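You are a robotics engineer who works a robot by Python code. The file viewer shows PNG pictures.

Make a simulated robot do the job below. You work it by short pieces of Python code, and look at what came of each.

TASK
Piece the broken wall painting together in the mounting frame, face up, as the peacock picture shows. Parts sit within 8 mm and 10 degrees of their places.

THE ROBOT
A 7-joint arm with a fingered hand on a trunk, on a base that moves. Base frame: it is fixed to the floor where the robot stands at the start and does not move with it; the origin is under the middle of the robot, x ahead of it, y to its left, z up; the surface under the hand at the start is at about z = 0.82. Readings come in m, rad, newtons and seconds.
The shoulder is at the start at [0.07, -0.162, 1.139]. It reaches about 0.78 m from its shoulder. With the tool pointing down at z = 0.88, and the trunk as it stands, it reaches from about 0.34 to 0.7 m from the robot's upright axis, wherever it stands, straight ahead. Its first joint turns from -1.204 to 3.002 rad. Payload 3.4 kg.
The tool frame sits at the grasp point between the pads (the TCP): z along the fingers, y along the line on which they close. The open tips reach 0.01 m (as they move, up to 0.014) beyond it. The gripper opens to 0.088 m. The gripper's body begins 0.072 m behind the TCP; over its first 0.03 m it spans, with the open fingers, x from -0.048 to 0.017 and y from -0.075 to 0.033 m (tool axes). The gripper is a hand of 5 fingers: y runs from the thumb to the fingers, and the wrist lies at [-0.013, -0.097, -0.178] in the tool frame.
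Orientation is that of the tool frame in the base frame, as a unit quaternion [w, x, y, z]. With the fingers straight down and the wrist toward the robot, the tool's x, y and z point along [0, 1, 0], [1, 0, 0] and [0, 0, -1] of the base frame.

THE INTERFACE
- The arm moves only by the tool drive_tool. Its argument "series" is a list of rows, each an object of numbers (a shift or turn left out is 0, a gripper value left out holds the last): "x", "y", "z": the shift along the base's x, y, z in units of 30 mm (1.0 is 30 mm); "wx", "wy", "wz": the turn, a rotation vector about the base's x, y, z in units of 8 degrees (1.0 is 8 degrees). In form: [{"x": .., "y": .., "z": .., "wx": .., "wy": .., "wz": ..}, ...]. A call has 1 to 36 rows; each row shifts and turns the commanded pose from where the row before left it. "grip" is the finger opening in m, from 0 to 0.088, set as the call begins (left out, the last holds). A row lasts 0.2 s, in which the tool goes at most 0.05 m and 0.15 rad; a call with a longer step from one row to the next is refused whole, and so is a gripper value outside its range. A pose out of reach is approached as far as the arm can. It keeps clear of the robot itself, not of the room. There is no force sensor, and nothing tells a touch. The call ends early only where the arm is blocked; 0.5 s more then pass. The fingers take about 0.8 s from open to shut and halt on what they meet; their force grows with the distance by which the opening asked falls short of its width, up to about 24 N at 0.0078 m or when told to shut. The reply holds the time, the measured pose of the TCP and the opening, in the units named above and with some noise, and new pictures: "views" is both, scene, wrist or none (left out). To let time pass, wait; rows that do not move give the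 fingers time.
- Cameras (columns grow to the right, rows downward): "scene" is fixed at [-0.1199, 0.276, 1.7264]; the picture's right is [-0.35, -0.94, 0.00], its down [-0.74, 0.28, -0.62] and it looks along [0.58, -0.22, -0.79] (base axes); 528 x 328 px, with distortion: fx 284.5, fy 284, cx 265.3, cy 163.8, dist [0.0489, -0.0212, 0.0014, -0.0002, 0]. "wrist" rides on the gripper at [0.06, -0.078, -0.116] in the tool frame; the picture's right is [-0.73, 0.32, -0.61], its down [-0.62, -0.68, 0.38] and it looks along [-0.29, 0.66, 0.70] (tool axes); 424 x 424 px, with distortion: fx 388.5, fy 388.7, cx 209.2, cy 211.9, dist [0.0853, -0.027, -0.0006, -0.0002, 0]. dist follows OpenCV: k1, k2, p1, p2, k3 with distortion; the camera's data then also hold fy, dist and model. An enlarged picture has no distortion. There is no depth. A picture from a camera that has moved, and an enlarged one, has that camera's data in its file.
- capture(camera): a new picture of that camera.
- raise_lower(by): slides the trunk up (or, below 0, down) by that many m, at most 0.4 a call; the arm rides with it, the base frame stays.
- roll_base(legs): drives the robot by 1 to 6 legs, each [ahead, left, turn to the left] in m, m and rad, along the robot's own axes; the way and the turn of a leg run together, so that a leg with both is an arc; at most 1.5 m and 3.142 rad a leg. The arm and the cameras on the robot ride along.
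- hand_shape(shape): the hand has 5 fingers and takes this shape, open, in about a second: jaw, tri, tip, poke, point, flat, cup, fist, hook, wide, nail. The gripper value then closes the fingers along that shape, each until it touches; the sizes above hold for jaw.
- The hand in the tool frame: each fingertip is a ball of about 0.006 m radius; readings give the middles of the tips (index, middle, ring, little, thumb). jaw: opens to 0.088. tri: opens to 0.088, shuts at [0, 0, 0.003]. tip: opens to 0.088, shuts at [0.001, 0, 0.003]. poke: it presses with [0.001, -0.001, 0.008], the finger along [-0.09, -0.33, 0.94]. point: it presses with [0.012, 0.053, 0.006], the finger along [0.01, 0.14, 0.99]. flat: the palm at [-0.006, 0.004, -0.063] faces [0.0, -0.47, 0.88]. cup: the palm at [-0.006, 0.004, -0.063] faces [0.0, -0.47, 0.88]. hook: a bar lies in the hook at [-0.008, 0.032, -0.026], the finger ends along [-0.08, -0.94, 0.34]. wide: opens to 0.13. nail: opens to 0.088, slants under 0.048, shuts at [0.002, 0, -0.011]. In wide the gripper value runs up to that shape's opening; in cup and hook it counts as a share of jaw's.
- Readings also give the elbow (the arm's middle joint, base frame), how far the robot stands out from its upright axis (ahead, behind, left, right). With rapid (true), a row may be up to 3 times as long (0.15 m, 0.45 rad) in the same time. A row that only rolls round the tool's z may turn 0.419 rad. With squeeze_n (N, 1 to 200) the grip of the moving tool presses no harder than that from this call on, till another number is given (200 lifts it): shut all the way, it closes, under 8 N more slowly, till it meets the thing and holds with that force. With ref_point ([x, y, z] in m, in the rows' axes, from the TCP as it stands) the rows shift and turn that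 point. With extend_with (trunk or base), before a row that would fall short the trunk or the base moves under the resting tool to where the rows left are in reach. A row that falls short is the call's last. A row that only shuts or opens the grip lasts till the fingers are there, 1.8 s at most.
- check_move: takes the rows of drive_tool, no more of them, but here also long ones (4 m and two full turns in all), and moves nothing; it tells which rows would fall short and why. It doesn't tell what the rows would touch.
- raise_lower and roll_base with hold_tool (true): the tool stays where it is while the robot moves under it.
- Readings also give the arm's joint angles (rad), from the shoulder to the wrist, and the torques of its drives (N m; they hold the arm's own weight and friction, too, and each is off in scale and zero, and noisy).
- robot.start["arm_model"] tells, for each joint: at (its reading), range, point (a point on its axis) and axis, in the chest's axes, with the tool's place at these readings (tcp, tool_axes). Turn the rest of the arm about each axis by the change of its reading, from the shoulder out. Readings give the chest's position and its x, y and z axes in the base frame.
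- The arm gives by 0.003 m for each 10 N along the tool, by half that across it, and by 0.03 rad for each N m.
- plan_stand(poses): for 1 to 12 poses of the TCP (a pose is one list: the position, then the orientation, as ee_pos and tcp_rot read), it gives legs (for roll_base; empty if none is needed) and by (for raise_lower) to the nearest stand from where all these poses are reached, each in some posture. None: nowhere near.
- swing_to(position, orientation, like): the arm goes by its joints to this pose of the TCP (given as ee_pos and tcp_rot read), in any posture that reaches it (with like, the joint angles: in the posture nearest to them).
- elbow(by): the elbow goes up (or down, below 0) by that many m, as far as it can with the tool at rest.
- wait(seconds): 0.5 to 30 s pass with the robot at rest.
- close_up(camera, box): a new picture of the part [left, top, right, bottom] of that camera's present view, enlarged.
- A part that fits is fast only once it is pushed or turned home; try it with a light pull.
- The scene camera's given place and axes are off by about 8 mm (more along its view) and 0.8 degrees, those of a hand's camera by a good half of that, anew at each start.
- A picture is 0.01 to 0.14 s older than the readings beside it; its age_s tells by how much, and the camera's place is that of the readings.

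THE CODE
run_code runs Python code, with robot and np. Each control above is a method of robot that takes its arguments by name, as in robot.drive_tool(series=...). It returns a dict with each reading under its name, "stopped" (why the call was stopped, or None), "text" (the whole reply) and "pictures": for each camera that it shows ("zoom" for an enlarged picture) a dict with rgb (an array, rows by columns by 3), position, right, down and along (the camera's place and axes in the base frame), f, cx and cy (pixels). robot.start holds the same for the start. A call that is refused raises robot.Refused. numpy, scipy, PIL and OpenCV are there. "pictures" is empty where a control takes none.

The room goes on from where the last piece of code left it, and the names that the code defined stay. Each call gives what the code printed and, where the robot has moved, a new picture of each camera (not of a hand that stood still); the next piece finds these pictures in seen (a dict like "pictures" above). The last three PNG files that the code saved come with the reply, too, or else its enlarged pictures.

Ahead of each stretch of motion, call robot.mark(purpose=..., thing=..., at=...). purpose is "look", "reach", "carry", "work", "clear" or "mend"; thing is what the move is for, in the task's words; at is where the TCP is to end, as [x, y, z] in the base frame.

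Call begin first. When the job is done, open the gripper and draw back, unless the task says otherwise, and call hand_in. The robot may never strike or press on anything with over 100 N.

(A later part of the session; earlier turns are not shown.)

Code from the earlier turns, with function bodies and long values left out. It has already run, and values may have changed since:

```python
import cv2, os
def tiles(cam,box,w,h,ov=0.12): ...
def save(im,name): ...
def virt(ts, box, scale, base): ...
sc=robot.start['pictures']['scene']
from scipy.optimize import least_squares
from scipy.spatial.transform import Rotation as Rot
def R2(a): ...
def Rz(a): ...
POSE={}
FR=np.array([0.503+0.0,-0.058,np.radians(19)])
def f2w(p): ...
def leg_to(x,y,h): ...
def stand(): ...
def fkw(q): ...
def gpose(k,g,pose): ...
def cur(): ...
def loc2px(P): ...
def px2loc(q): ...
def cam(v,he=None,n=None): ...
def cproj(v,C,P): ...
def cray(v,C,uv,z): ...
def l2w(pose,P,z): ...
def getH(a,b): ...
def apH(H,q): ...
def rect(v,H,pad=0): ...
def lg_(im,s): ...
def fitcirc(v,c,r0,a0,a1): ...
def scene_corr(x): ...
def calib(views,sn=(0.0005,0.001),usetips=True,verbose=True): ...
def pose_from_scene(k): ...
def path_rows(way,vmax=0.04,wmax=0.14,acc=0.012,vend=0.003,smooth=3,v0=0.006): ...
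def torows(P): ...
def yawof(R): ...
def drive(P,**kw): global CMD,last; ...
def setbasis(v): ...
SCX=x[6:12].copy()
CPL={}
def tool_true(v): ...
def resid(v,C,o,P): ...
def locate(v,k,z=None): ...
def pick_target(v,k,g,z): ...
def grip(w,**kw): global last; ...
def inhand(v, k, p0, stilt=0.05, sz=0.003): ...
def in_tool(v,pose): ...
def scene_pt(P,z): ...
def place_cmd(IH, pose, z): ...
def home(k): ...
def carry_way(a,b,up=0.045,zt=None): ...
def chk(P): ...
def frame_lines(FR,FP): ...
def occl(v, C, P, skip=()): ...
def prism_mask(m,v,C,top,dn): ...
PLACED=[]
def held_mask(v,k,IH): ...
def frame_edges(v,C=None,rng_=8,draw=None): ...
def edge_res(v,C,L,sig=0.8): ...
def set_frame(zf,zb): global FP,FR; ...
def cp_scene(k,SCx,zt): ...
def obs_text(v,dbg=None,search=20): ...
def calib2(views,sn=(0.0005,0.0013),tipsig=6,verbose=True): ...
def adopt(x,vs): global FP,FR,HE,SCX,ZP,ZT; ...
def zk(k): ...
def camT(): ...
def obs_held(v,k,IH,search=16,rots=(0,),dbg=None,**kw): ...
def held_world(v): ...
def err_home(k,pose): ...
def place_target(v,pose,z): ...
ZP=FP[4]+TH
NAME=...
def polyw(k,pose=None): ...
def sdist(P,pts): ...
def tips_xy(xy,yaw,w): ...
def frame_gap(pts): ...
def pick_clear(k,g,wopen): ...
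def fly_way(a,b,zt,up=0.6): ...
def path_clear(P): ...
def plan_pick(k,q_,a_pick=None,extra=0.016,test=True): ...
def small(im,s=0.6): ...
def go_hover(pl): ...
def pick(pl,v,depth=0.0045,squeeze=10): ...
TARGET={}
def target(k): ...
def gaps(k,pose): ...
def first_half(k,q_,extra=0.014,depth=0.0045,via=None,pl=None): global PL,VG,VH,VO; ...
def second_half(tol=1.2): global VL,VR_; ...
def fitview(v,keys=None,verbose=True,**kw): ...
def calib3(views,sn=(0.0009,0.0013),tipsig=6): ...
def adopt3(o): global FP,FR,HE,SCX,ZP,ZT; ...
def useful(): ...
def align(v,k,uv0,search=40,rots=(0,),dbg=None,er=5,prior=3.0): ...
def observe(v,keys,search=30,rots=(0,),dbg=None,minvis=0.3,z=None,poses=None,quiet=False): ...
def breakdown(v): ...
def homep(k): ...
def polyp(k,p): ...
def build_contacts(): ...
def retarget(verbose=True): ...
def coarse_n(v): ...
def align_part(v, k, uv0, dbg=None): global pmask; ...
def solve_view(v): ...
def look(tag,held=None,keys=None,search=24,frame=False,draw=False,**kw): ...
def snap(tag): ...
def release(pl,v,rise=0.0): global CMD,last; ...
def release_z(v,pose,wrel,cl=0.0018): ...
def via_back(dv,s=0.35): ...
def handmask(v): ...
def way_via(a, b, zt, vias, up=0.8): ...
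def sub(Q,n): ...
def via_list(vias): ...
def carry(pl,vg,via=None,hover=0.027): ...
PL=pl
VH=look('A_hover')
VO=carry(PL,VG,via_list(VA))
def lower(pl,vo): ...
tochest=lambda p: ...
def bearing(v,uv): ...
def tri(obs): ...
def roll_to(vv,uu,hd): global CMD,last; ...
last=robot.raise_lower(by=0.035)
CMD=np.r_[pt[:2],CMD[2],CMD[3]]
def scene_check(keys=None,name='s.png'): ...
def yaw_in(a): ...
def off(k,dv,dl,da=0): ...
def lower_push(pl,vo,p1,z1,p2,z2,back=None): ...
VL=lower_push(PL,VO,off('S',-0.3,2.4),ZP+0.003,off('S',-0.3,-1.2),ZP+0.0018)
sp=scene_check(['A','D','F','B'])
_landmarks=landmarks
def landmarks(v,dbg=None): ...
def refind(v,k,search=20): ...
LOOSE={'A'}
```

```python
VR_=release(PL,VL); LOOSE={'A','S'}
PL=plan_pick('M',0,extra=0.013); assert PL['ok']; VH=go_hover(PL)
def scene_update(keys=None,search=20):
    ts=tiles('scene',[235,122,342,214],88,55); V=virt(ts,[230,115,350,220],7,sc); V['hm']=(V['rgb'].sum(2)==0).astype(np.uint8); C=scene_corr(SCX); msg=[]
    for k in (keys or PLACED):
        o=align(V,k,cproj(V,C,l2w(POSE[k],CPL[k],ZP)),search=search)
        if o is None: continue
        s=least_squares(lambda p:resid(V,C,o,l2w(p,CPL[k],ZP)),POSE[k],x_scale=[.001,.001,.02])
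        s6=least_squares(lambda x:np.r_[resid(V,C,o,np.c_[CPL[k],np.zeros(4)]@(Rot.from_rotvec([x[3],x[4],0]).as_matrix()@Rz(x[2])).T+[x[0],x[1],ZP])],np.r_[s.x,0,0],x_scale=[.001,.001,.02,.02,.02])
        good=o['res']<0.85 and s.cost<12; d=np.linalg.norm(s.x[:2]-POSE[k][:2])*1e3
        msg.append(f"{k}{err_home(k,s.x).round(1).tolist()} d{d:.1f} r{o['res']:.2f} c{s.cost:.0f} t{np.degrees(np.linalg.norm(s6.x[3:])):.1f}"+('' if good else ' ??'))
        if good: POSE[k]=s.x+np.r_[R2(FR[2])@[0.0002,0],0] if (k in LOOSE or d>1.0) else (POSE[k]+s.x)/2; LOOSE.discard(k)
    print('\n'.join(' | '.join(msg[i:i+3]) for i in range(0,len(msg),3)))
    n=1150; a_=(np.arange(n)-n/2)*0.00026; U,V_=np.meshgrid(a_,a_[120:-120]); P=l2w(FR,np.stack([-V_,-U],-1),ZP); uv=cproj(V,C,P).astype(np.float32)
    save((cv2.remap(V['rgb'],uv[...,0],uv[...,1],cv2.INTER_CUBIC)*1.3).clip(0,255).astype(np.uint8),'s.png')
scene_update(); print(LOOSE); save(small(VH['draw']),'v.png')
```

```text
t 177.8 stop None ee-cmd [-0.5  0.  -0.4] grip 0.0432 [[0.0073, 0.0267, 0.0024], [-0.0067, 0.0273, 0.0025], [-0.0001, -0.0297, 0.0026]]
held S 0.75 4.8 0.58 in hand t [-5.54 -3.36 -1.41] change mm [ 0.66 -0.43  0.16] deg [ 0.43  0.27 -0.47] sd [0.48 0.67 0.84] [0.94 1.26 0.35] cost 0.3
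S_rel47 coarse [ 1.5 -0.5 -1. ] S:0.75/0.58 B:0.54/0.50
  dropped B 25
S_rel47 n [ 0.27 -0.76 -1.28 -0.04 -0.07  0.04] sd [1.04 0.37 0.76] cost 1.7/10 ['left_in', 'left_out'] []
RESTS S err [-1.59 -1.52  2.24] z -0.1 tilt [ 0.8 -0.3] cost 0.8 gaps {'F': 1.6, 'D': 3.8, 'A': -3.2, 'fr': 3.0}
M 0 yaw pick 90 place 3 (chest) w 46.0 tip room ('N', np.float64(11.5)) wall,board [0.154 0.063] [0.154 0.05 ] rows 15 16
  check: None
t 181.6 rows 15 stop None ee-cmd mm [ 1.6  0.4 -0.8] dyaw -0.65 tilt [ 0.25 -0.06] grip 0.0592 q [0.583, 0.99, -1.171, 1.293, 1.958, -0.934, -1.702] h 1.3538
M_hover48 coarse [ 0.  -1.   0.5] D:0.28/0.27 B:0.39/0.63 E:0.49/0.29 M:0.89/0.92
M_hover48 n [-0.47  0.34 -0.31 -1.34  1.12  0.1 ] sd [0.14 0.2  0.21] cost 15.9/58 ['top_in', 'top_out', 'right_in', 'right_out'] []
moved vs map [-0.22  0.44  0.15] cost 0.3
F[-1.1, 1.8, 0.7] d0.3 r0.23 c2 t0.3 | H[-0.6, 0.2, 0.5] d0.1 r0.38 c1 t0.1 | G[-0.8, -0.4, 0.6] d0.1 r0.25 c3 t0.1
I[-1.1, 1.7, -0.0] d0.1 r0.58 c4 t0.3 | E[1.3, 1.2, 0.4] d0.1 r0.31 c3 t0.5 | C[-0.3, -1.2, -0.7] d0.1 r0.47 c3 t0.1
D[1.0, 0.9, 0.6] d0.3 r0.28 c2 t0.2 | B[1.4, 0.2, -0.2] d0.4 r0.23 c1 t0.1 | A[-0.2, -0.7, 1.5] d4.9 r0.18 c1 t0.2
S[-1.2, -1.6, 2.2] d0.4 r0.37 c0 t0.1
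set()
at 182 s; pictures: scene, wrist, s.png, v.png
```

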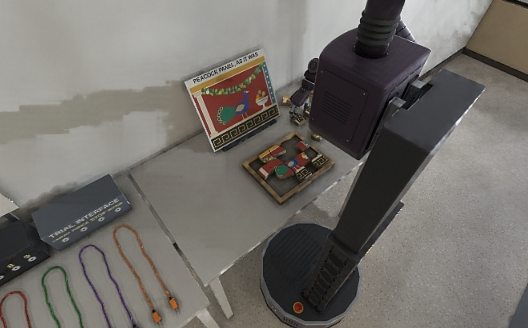

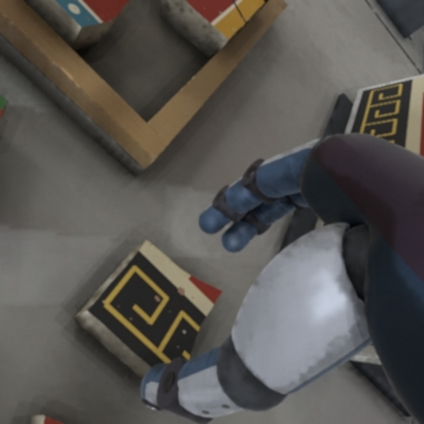

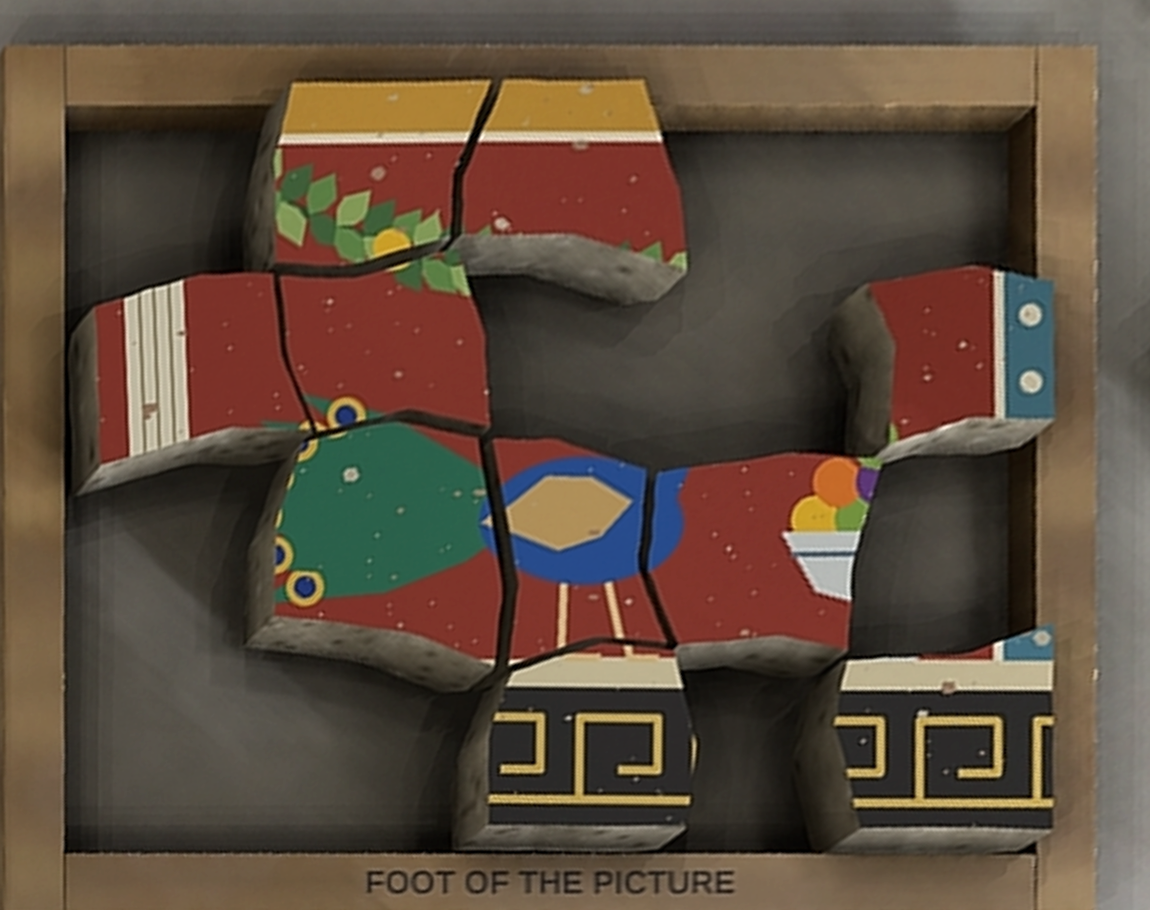

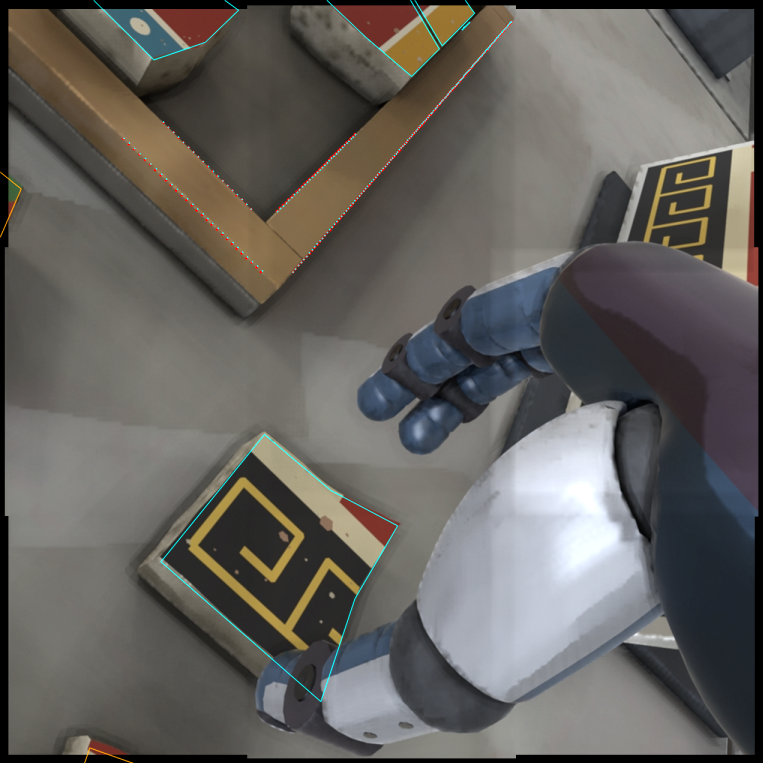

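```python
retarget(); TARGET['M']=off('M',-1.0,0.0,0.3); print(gaps('M',TARGET['M']))
VG=pick(PL,VH,0.0042); assert last['grip_width']>PL['g']['w']-0.008
VO=carry(PL,VG); second_half(1.6)
```

```text
{'K': [-0.6, 0.4, 1.2], 'Q': [-0.3, -0.2, -0.5], 'J': [0.6, -0.0, 0.1], 'L': [0.4, -0.2, -0.2], 'R': [-0.5, 0.4, -0.0], 'T': [-0.9, 0.8, 1.2], 'P': [0.3, -0.3, 1.5], 'M': [-0.4, -0.3, 0.2], 'N': [-0.4, 0.2, -0.4], 'O': [-0.7, -0.6, 0.4]}
{'F': 3.7, 'fr': 0.9}
step [ -0.3  -0.1 -30.6  11.4]
t 183.1 rows 5 stop None ee-cmd mm [-0.1  0.2 -0.6] dyaw -0.38 tilt [ 0.02 -0.11] grip 0.0592 q [0.557, 0.904, -1.155, 1.145, 1.972, -0.955, -1.812] h 1.3538
t 184.5 stop None ee-cmd [ 0.5  0.2 -0.2] grip 0.0431 [[0.0068, 0.0277, 0.0022], [-0.0073, 0.0276, 0.0027], [-0.0001, -0.0283, 0.0018]]
held M 0.8 1.0 0.67 in hand t [-0.24 -0.07 -0.88] change mm [-0.23 -0.3   0.32] deg [-0.01  0.01 -0.24] sd [0.18 0.24 0.36] [0.26 0.3  0.22] cost 0.1
M_grip49 coarse [ 0.5 -1.5  1. ] M:0.80/0.67 Q:0.47/0.11
M_grip49 n [ 0.24 -0.4   0.84  0.54 -0.19  0.99] sd [0.21 0.38 0.39] cost 8.8/25 ['top_in', 'top_out', 'right_in', 'right_out'] []
top z vs table pieces 1.0 tip depth [np.float64(3.1), np.float64(3.6), np.float64(2.7)]
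wall,board [0.153 0.051]
t 188.9 rows 16 stop None ee-cmd mm [ 1.3 -0.6 -0.4] dyaw -0.28 tilt [-0.3   0.18] grip 0.041 q [-0.417, 0.161, -1.047, 2.0, -0.813, -1.274, 1.007] h 1.3551
held M 0.96 1.2 0.67 in hand t [-0.4  -0.72 -0.53] change mm [-0.16 -0.65  0.35] deg [ 0.64 -0.67 -0.97] sd [0.18 0.23 0.36] [0.29 0.4  0.28] cost 1.1
M_over50 coarse [1. 0. 0.] M:0.96/0.67 S:0.66/0.25 A:0.32/0.11 H:0.60/0.43 G:0.32/0.51 C:0.74/0.11
M_over50 n [ 0.92  0.13 -0.2   0.78 -1.03 -0.32] sd [0.12 0.1  0.21] cost 6.5/73 ['top_in', 'top_out', 'top_bot', 'foot_in', 'left_in', 'left_out'] []
held now vs home [-0.35 -0.78  0.98] z above seat 26.3 tilt [0.4 0.6]
held now vs home [-0.35 -0.78  0.98] z above seat 26.3 tilt [0.4 0.6]
release height 0.2 (floor) gaps {'F': 3.7, 'fr': 0.9} step [ -0.9   0.5 -26.1 -11.8]
t 190.6 rows 6 stop None ee-cmd mm [ 1.1  0.6 -0.2] dyaw -0.12 tilt [-0.14  0.22] grip 0.041 q [-0.408, 0.154, -1.033, 1.894, -0.827, -1.203, 1.08] h 1.3551
held M 0.85 1.2 0.66 in hand t [-0.21 -0.48 -0.43] change mm [0.19 0.24 0.1 ] deg [-0.22  0.31  0.93] sd [0.16 0.22 0.33] [0.27 0.34 0.25] cost 0.2
M_low51 coarse [ 1.  -0.5  0. ] M:0.85/0.66 S:0.64/0.26 H:0.73/0.44 C:0.77/0.14
M_low51 n [ 0.74 -0.23 -0.22  1.19 -1.35 -0.11] sd [0.12 0.09 0.2 ] cost 5.5/51 ['top_in', 'top_out', 'top_bot', 'foot_out', 'left_in', 'left_out'] []
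held now vs home [-0.99  0.35 -0.41] z above seat 0.1 tilt [0.3 0.1]
gaps now {'F': 3.9, 'fr': 1.2}
t 191.8 stop None ee-cmd [ 1.1  0.5 -0.3] grip 0.0501 [[0.0071, 0.0315, 0.0025], [-0.0074, 0.0315, 0.0027], [-0.0001, -0.0317, 0.0022]]
held M 0.84 1.0 0.73 in hand t [-0.4  -0.45 -0.33] change mm [-0.19  0.03 -0.04] deg [-0.11 -0.29 -0.35] sd [0.22 0.29 0.44] [0.31 0.38 0.25] cost 0.1
M_rel52 coarse [ 1.  -0.5  0. ] M:0.84/0.73 S:0.70/0.25 H:0.75/0.44 C:0.79/0.14
M_rel52 n [ 0.69 -0.24 -0.27  0.8  -1.56  0.04] sd [0.12 0.09 0.2 ] cost 6.1/51 ['top_in', 'top_out', 'top_bot', 'foot_out', 'left_in', 'left_out'] []
RESTS M err [-1.01  0.15 -0.1 ] z -0.0 tilt [-0.1 -0.2] cost 0.3 gaps {'F': 3.8, 'fr': 1.1}
at 192 s; pictures: scene, wrist, v.png
```

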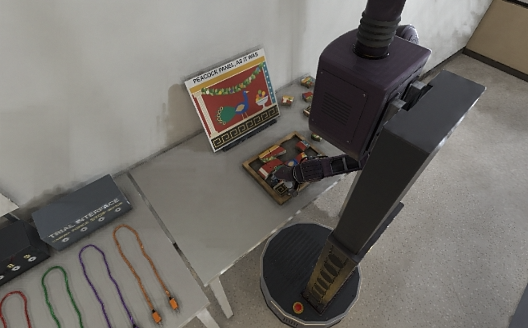

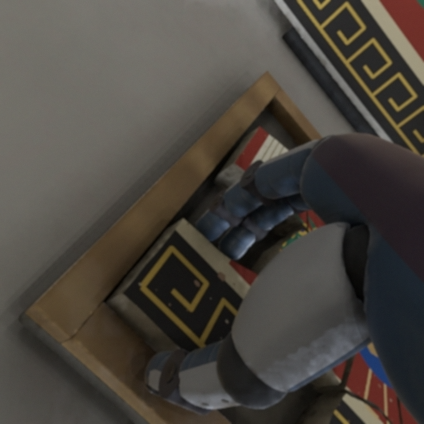

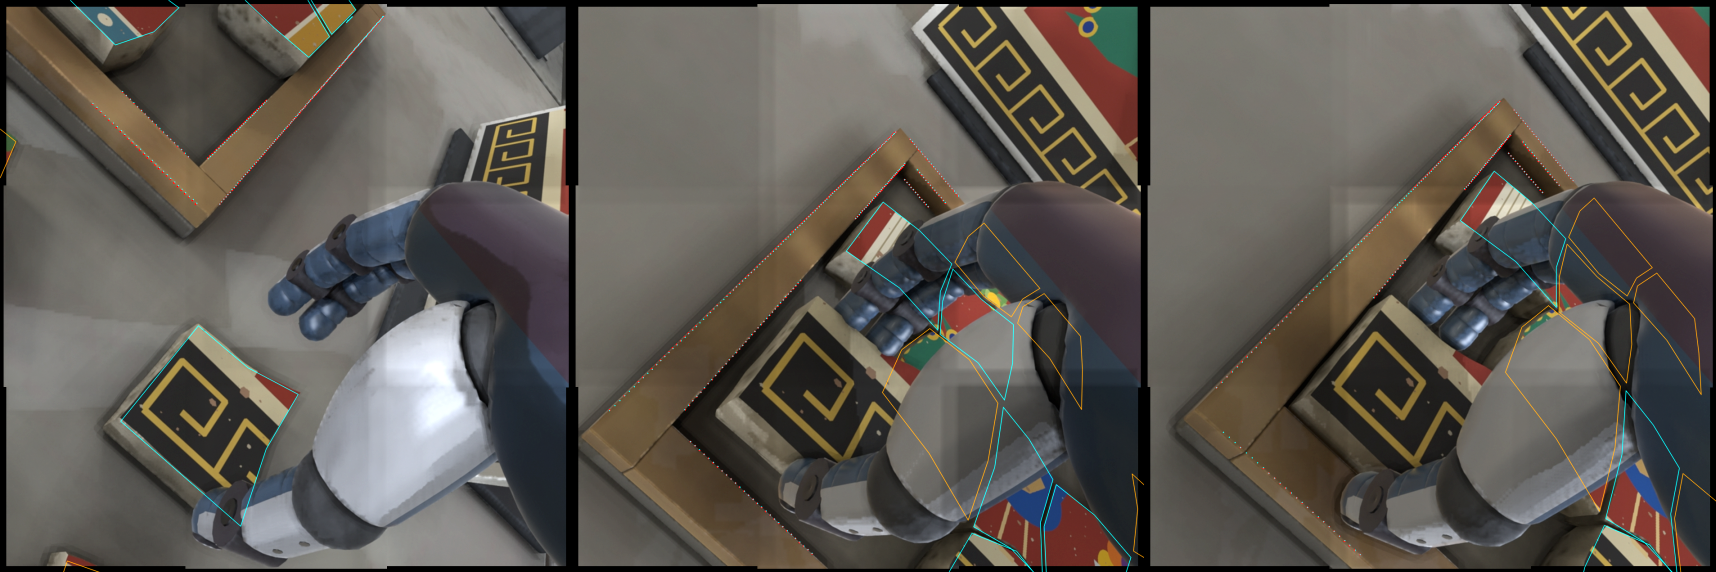

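```python
def first_half(k,q_,extra=0.014,depth=0.0035,via=None,pl=None,tgt=None):
    global PL,VH,VG,VO
    PL=pl or plan_pick(k,q_,extra=extra); assert PL['ok']
    VH=go_hover(PL); scene_update(); retarget(False)
    if tgt is not None: TARGET[k]=tgt()
    print('target',err_home(k,TARGET[k]),gaps(k,TARGET[k]))
    VG=pick(PL,VH,depth); assert last['grip_width']>PL['g']['w']-0.008
    VO=carry(PL,VG,via)
first_half('T',0); second_half(1.4)
```

```text
T 0 yaw pick -23 place 9 (chest) w 50.4 tip room ('O', np.float64(71.0)) wall,board [0.374 0.246] [0.349 0.212] rows 18 18
  check: None
t 196.5 rows 18 stop None ee-cmd mm [-0.4  0.2 -1. ] dyaw -0.36 tilt [-0.32 -0.  ] grip 0.0637 q [-1.012, 1.457, -0.463, 1.85, -0.82, -0.738, 2.601] h 1.3533
T_hover53 coarse [ 0.  -1.   0.5] T:0.68/0.96 P:0.79/0.48 O:1.06/1.00
T_hover53 n [ 0.52 -0.65  0.22 -0.13 -0.33 -0.29] sd [0.18 0.15 0.19] cost 3.0/39 [] []
moved vs map [0.08 0.02 0.33] cost 1.5
F[-1.1, 1.8, 0.7] d0.1 r0.23 c2 t0.3 | H[-0.6, 0.2, 0.5] d0.1 r0.38 c1 t0.1 | G[-0.8, -0.4, 0.6] d0.0 r0.25 c3 t0.1
I[-1.1, 1.7, -0.0] d0.1 r0.58 c4 t0.3 | E[1.3, 1.2, 0.4] d0.0 r0.31 c2 t0.4 | C[-0.3, -1.2, -0.7] d0.1 r0.47 c2 t0.1
D[1.0, 0.9, 0.6] d0.2 r0.28 c2 t0.2 | B[1.4, 0.2, -0.2] d0.2 r0.24 c1 t0.0 | A[-0.2, -0.7, 1.5] d0.2 r0.19 c1 t0.2
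S[-1.2, -1.6, 2.2] d0.2 r0.37 c0 t0.1 | M[-1.1, 0.4, -0.2] d0.3 r0.55 c0 t0.1
target [-1.19  0.76  1.38] {'F': -0.7, 'A': 5.0, 'S': 0.5, 'M': 1.0, 'fr': 0.1}
step [ -0.3   0.6 -30.4   5.8]
t 197.8 rows 5 stop None ee-cmd mm [ 0.9 -0.6 -0.5] dyaw -0.69 tilt [-0.32 -0.  ] grip 0.0637 q [-0.819, 1.321, -0.571, 1.733, -0.834, -0.649, 2.515] h 1.3534
t 199.4 stop None ee-cmd [ 0.8 -0.6 -0.5] grip 0.046 [[0.0071, 0.0299, 0.0041], [-0.0074, 0.0294, 0.0031], [0.0003, -0.0285, 0.0017]]
held T 0.69 1.4 0.66 in hand t [-0.39  0.79 -0.28] change mm [-0.39  0.16  0.22] deg [ 0.45 -0.12  0.18] sd [0.18 0.27 0.39] [0.36 0.35 0.15] cost 5.3
T_grip54 coarse [-0.5  0.5  0.5] T:0.69/0.66 O:1.03/1.00
T_grip54 n [-0.15  0.15  0.32 -0.35 -0.22  0.28] sd [0.43 0.28 0.34] cost 0.3/17 [] []
top z vs table pieces 0.1 tip depth [np.float64(4.4), np.float64(3.4), np.float64(2.0)]
wall,board [0.351 0.214]
t 203.7 rows 18 stop None ee-cmd mm [0.2 0.5 0.7] dyaw -0.38 tilt [-0.2  0.1] grip 0.0455 q [-0.339, 0.143, -0.923, 2.009, -0.614, -1.204, 0.764] h 1.3551
held T 0.82 1.8 0.64 in hand t [-0.83  0.3  -0.29] change mm [-0.44 -0.49 -0.01] deg [0.31 0.6  0.35] sd [0.18 0.26 0.37] [0.55 0.54 0.18] cost 1.0
T_over55 coarse [0. 0. 0.] T:0.82/0.64 B:0.21/0.17 F:0.69/0.14 M:0.86/0.61
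T_over55 n [-0.16  0.24  0.19  0.42 -0.01 -0.1 ] sd [0.17 0.1  0.21] cost 7.4/45 ['top_out', 'left_in', 'left_out'] []
held now vs home [-1.48  0.6   0.66] z above seat 27.4 tilt [ 1.1 -0.1]
held now vs home [-1.48  0.6   0.66] z above seat 27.4 tilt [ 1.1 -0.1]
release height 11.7 (S) gaps {'F': -0.7, 'A': 5.0, 'S': 0.5, 'M': 1.0, 'fr': 0.1} step [  0.2   0.2 -15.7  12.6]
t 205.0 rows 4 stop None ee-cmd mm [-0.9 -1.1 -1. ] dyaw -0.69 tilt [-0.2  0.1] grip 0.0455 q [-0.333, 0.15, -0.915, 1.948, -0.613, -1.147, 0.791] h 1.3551
held T 0.87 1.8 0.65 in hand t [-0.8   0.32 -0.26] change mm [0.04 0.02 0.03] deg [0.15 0.06 0.12] sd [0.17 0.25 0.36] [0.46 0.45 0.16] cost 1.0
T_low56 coarse [0.5 0.  0. ] T:0.87/0.65 F:0.49/0.16 M:0.93/0.54
T_low56 n [ 0.65  0.31 -0.05  0.89 -0.07  0.34] sd [0.19 0.09 0.21] cost 11.5/34 ['top_out', 'left_in', 'left_out'] []
held now vs home [-0.94  0.22  0.98] z above seat 10.8 tilt [ 1.4 -0.1]
gaps now {'F': -1.3, 'A': 4.3, 'S': 0.3, 'M': 1.4, 'fr': 0.8}
t 206.2 stop None ee-cmd [-0.9 -0.9 -0.6] grip 0.0545 [[0.007, 0.033, 0.0035], [-0.0076, 0.033, 0.0033], [-0.0001, -0.035, 0.0018]]
held T 0.94 1.2 0.78 in hand t [-1.06 -1.17  9.8 ] change mm [-0.26 -1.49 -0.78] deg [-0.21  0.69  0.84] sd [0.22 0.31 0.5 ] [0.46 0.45 0.16] cost 0.9
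T_rel57 coarse [0.  0.  0.5] T:0.94/0.78 S:0.77/0.25 F:0.71/0.14 M:0.77/0.41
T_rel57 n [ 0.22  0.44  0.42  0.13 -1.41 -0.91] sd [0.2  0.11 0.21] cost 32.4/45 ['top_out', 'left_in', 'left_out'] []
RESTS T err [-1.7  -0.42  0.02] z 1.4 tilt [ 0.5 -0.8] cost 4.8 gaps {'F': -2.2, 'A': 3.8, 'S': 0.9, 'M': 1.0, 'fr': 1.7}
at 206 s; pictures: scene, wrist, s.png, v.png
```

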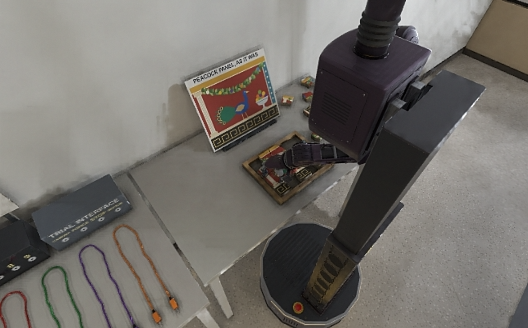

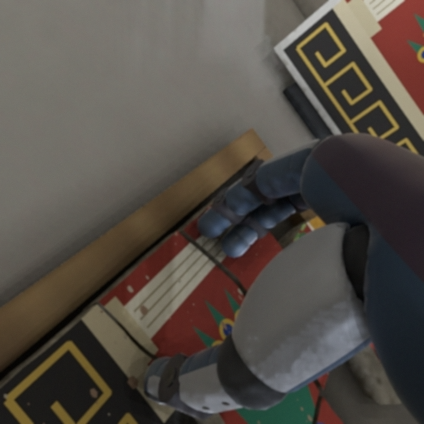

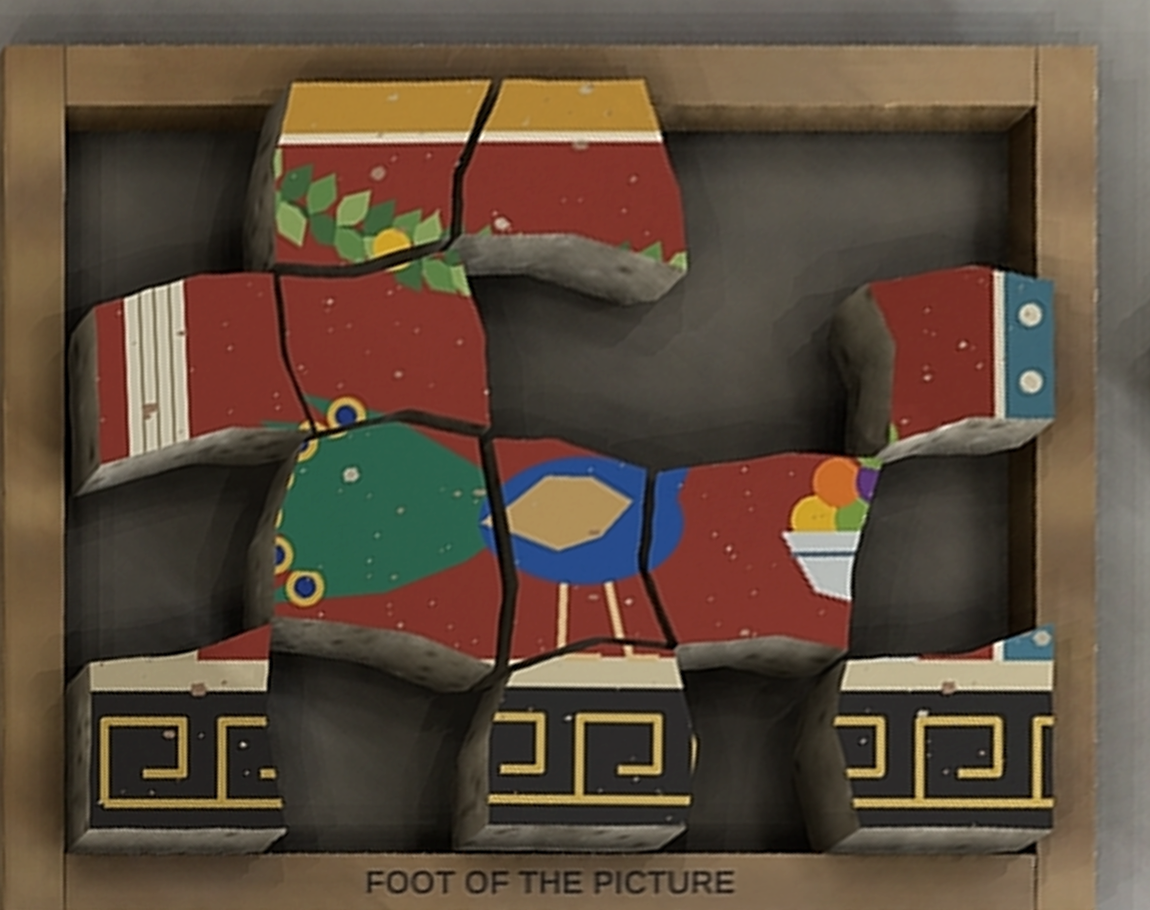

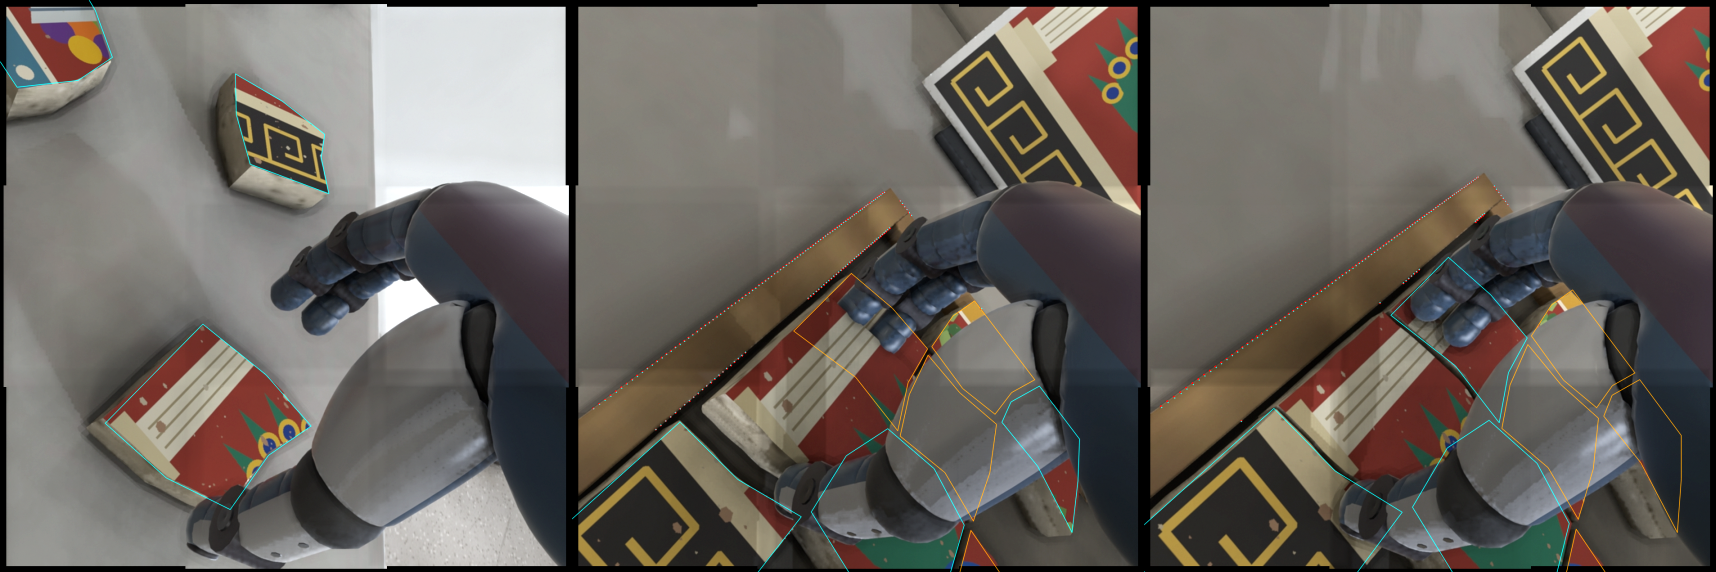

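```python
pT=POSE['T'].copy(); LOOSE={'T'}
first_half('N',0,extra=0.013,tgt=lambda:off('N',-0.5,0.3,-0.3)); save(small(VO['draw']),'v.png')
```

```text
N 0 yaw pick 88 place -6 (chest) w 46.8 tip room ('P', np.float64(49.4)) wall,board [0.147 0.088] [0.147 0.08 ] rows 16 17
  check: None
t 210.3 rows 16 stop None ee-cmd mm [ 0.4  1.7 -0.5] dyaw -0.49 tilt [-0.09 -0.14] grip 0.0593 q [0.567, 0.986, -1.063, 1.005, 2.054, -1.126, -1.951] h 1.3543
N_hover58 coarse [ 0.5 -0.5  1.5] K:0.76/0.55 Q:0.51/0.80 P:0.61/0.29 N:1.00/0.92
N_hover58 n [ 0.37  0.33  0.26  0.93  2.73 -0.05] sd [0.12 0.14 0.15] cost 14.2/58 ['top_in', 'top_out', 'right_in', 'right_out'] []
moved vs map [-0.06  0.05 -0.71] cost 0.6
F[-1.1, 0.7, 0.6] d1.1 r0.26 c3 t0.3 | H[-0.6, 0.2, 0.5] d0.0 r0.38 c1 t0.1 | G[-0.8, -0.4, 0.6] d0.0 r0.25 c3 t0.1
I[-1.1, 1.7, -0.0] d0.0 r0.58 c4 t0.3 | E[1.3, 1.2, 0.4] d0.0 r0.31 c2 t0.4 | C[-0.3, -1.2, -0.7] d0.0 r0.47 c2 t0.1
D[1.0, 0.9, 0.6] d0.1 r0.28 c2 t0.3 | B[1.4, 0.2, -0.2] d0.1 r0.23 c2 t0.1 | A[-0.2, -0.7, 1.5] d0.1 r0.19 c1 t0.2
S[-0.5, -1.3, 0.4] d0.7 r0.36 c1 t0.2 | M[-0.9, -0.6, -0.8] d0.8 r0.55 c0 t0.2 | T[-1.5, -0.4, 0.3] d0.2 r0.43 c1 t0.1
target [-0.5  0.3 -0.3] {'H': 4.1, 'G': 1.7, 'I': -0.6, 'C': 1.2, 'fr': 1.6}
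step [ -0.6  -0.9 -30.6   7.5]
t 211.7 rows 5 stop None ee-cmd mm [-1.3  0.4 -0.6] dyaw -0.34 tilt [ 0.14 -0.09] grip 0.0593 q [0.557, 0.888, -1.049, 0.833, 2.047, -1.143, -2.063] h 1.3543
t 213.3 stop None ee-cmd [-1.6  0.2 -0.5] grip 0.0416 [[0.008, 0.0271, 0.0037], [-0.0072, 0.0275, 0.0037], [-0.0008, -0.0286, 0.0022]]
held N 0.86 1.4 0.69 in hand t [ 0.11 -1.07 -0.61] change mm [ 0.11 -0.65 -0.11] deg [ 0.15  0.01 -0.63] sd [0.27 0.33 0.51] [0.37 0.35 0.26] cost 0.2
N_grip59 coarse [ 1.  -0.5  1. ] N:0.86/0.69 K:0.87/0.38 Q:0.43/0.29 P:0.59/0.46
N_grip59 n [ 0.65  0.04  0.35  1.85  1.58 -0.92] sd [0.14 0.18 0.14] cost 11.4/45 ['top_in', 'top_out', 'right_out'] []
top z vs table pieces 0.2 tip depth [np.float64(4.3), np.float64(4.3), np.float64(2.8)]
wall,board [0.147 0.081]
t 218.0 rows 17 stop None ee-cmd mm [0.7 0.5 0.3] dyaw -0.23 tilt [-0.28  0.2 ] grip 0.0416 q [-0.784, 0.354, -0.567, 2.244, -0.698, -0.991, 0.974] h 1.3538
held N 0.92 1.5 0.71 in hand t [ 0.58 -1.76 -0.47] change mm [ 0.46 -0.68  0.14] deg [-0.05  0.39  0.01] sd [0.23 0.27 0.43] [0.38 0.44 0.3 ] cost 0.2
N_over60 coarse [0.5 0.  0.5] N:0.92/0.71 K:0.85/0.44 D:0.63/0.61 B:0.48/1.00 S:0.25/0.11 A:0.45/1.00 E:0.81/0.11 F:0.43/0.86 H:0.55/1.00 G:0.39/0.32 C:0.79/0.98
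N_over60 n [-0.08 -0.25  0.74  0.34 -0.09 -0.44] sd [0.06 0.05 0.13] cost 43.6/130 ['top_out', 'top_bot', 'foot_in'] ['t2']
held now vs home [-1.05  0.64 -0.54] z above seat 27.7 tilt [ 0.5 -0.6]
at 218 s; pictures: scene, wrist, s.png, v.png
```

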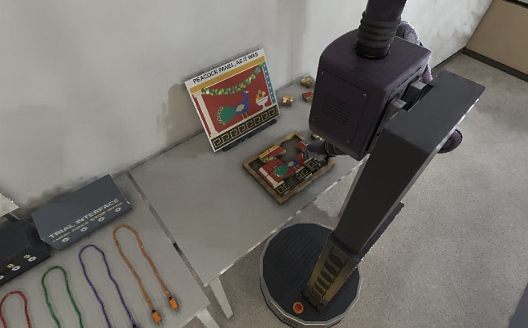

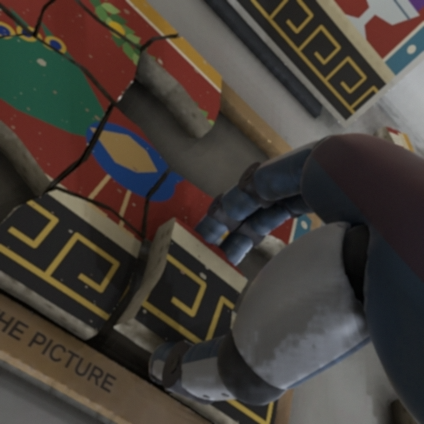

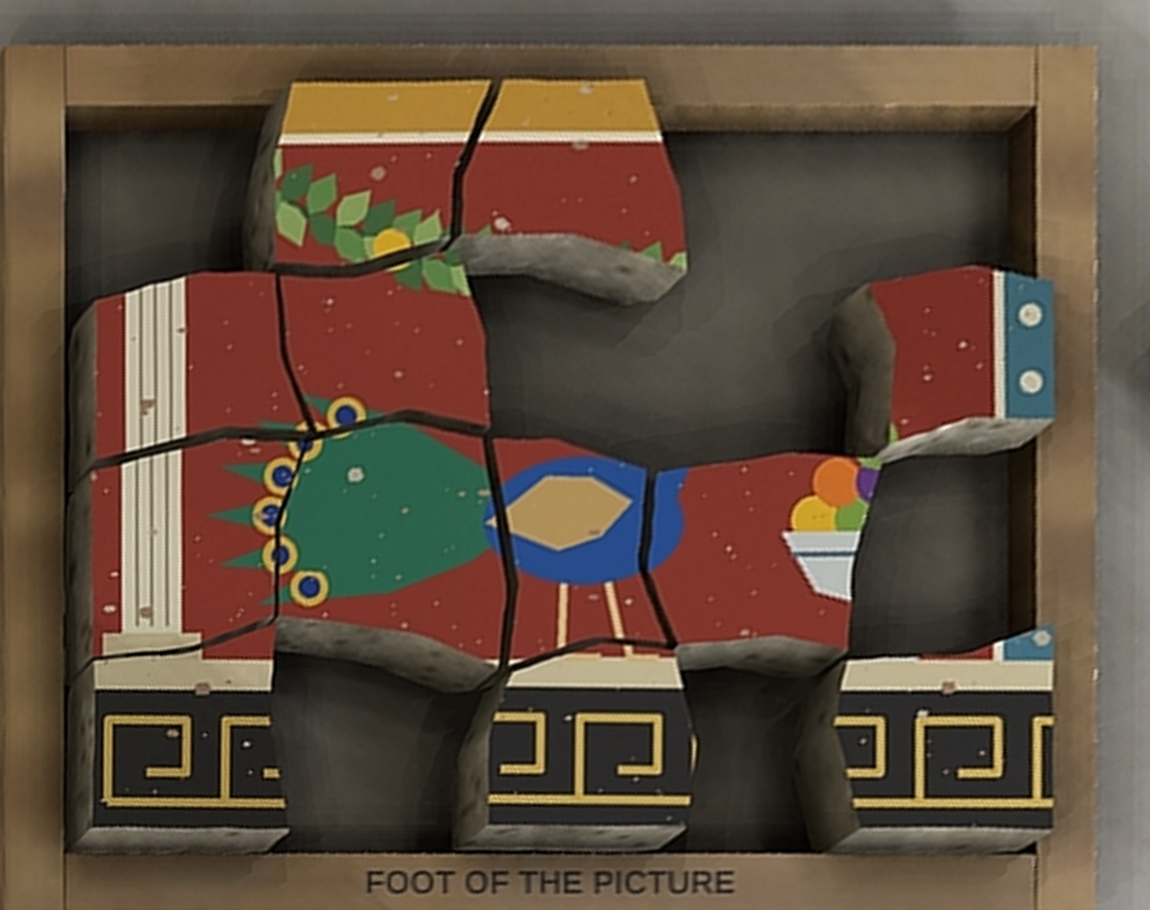

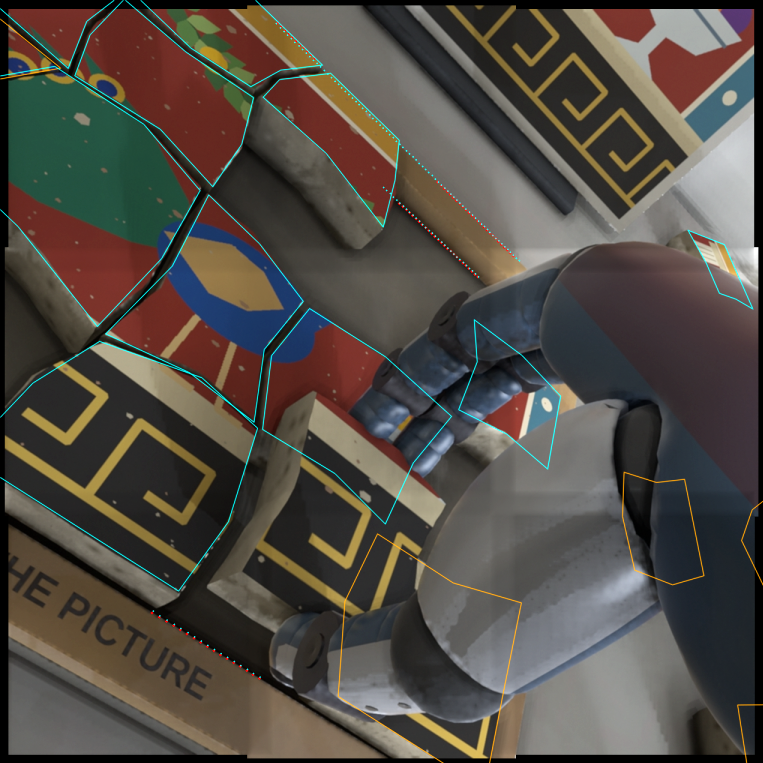

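```python
second_half(1.2); LOOSE={'N','C','I','G'}; save(VR_['draw'],'v.png')
```

```text
held now vs home [-1.05  0.64 -0.54] z above seat 27.7 tilt [ 0.5 -0.6]
release height 11.9 (G) gaps {'H': 4.1, 'G': 1.7, 'I': -0.6, 'C': 1.2, 'fr': 1.6} step [  0.6  -0.1 -15.8   4.1]
t 219.3 rows 4 stop None ee-cmd mm [-0.   0.7  0.1] dyaw -0.47 tilt [-0.28  0.2 ] grip 0.0416 q [-0.766, 0.342, -0.56, 2.178, -0.705, -0.949, 0.998] h 1.3538
held N 0.93 1.5 0.71 in hand t [ 0.42 -1.75 -0.4 ] change mm [-0.16  0.01  0.07] deg [-0.05  0.06 -0.3 ] sd [0.22 0.26 0.41] [0.35 0.4  0.29] cost 0.1
N_low61 coarse [0.5 0.5 0.5] N:0.93/0.71 K:1.11/0.76 D:0.63/0.30 B:0.52/1.00 A:0.60/0.83 F:0.38/0.89 H:0.60/1.00 G:0.48/0.32 C:0.88/0.93
N_low61 n [ 0.27  0.4   0.58 -0.19  0.24  0.11] sd [0.06 0.05 0.11] cost 45.9/110 ['top_out', 'top_bot', 'foot_in', 'right_out'] ['t2']
held now vs home [-0.15  0.81 -0.25] z above seat 11.6 tilt [ 0.5 -0.7]
gaps now {'H': 3.4, 'G': 1.3, 'I': -0.2, 'C': 0.7, 'fr': 2.0}
t 220.5 stop None ee-cmd [-0.1  0.5  0.2] grip 0.0505 [[0.0069, 0.0312, 0.0032], [-0.0057, 0.0307, 0.0038], [-0.0006, -0.0323, 0.0021]]
held N 1.02 1.3 0.84 in hand t [ 0.81 -2.37 10.88] change mm [ 0.39 -0.62 -0.31] deg [ 0.06 -0.42  0.24] sd [0.37 0.44 0.76] [0.56 0.5  0.31] cost 0.5
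  dropped C 24
N_rel62 coarse [0.5 0.5 0.5] N:1.02/0.84 K:0.92/0.77 D:0.67/0.30 B:0.50/1.00 A:0.56/0.83 F:0.39/0.89 H:0.68/1.00 G:0.81/0.44 C:0.80/0.89 I:0.78/0.11
  dropped C 25
N_rel62 n [ 0.2   0.26  0.59  0.22 -0.04  0.1 ] sd [0.07 0.05 0.11] cost 46.2/108 ['top_out', 'top_bot', 'right_out'] ['t2']
RESTS N err [-0.78  0.94 -0.46] z 0.4 tilt [0.2 0.1] cost 0.6 gaps {'H': 3.8, 'G': 1.9, 'I': 0.1, 'C': 0.6, 'fr': 1.3}
at 220 s; pictures: scene, wrist, v.png
```

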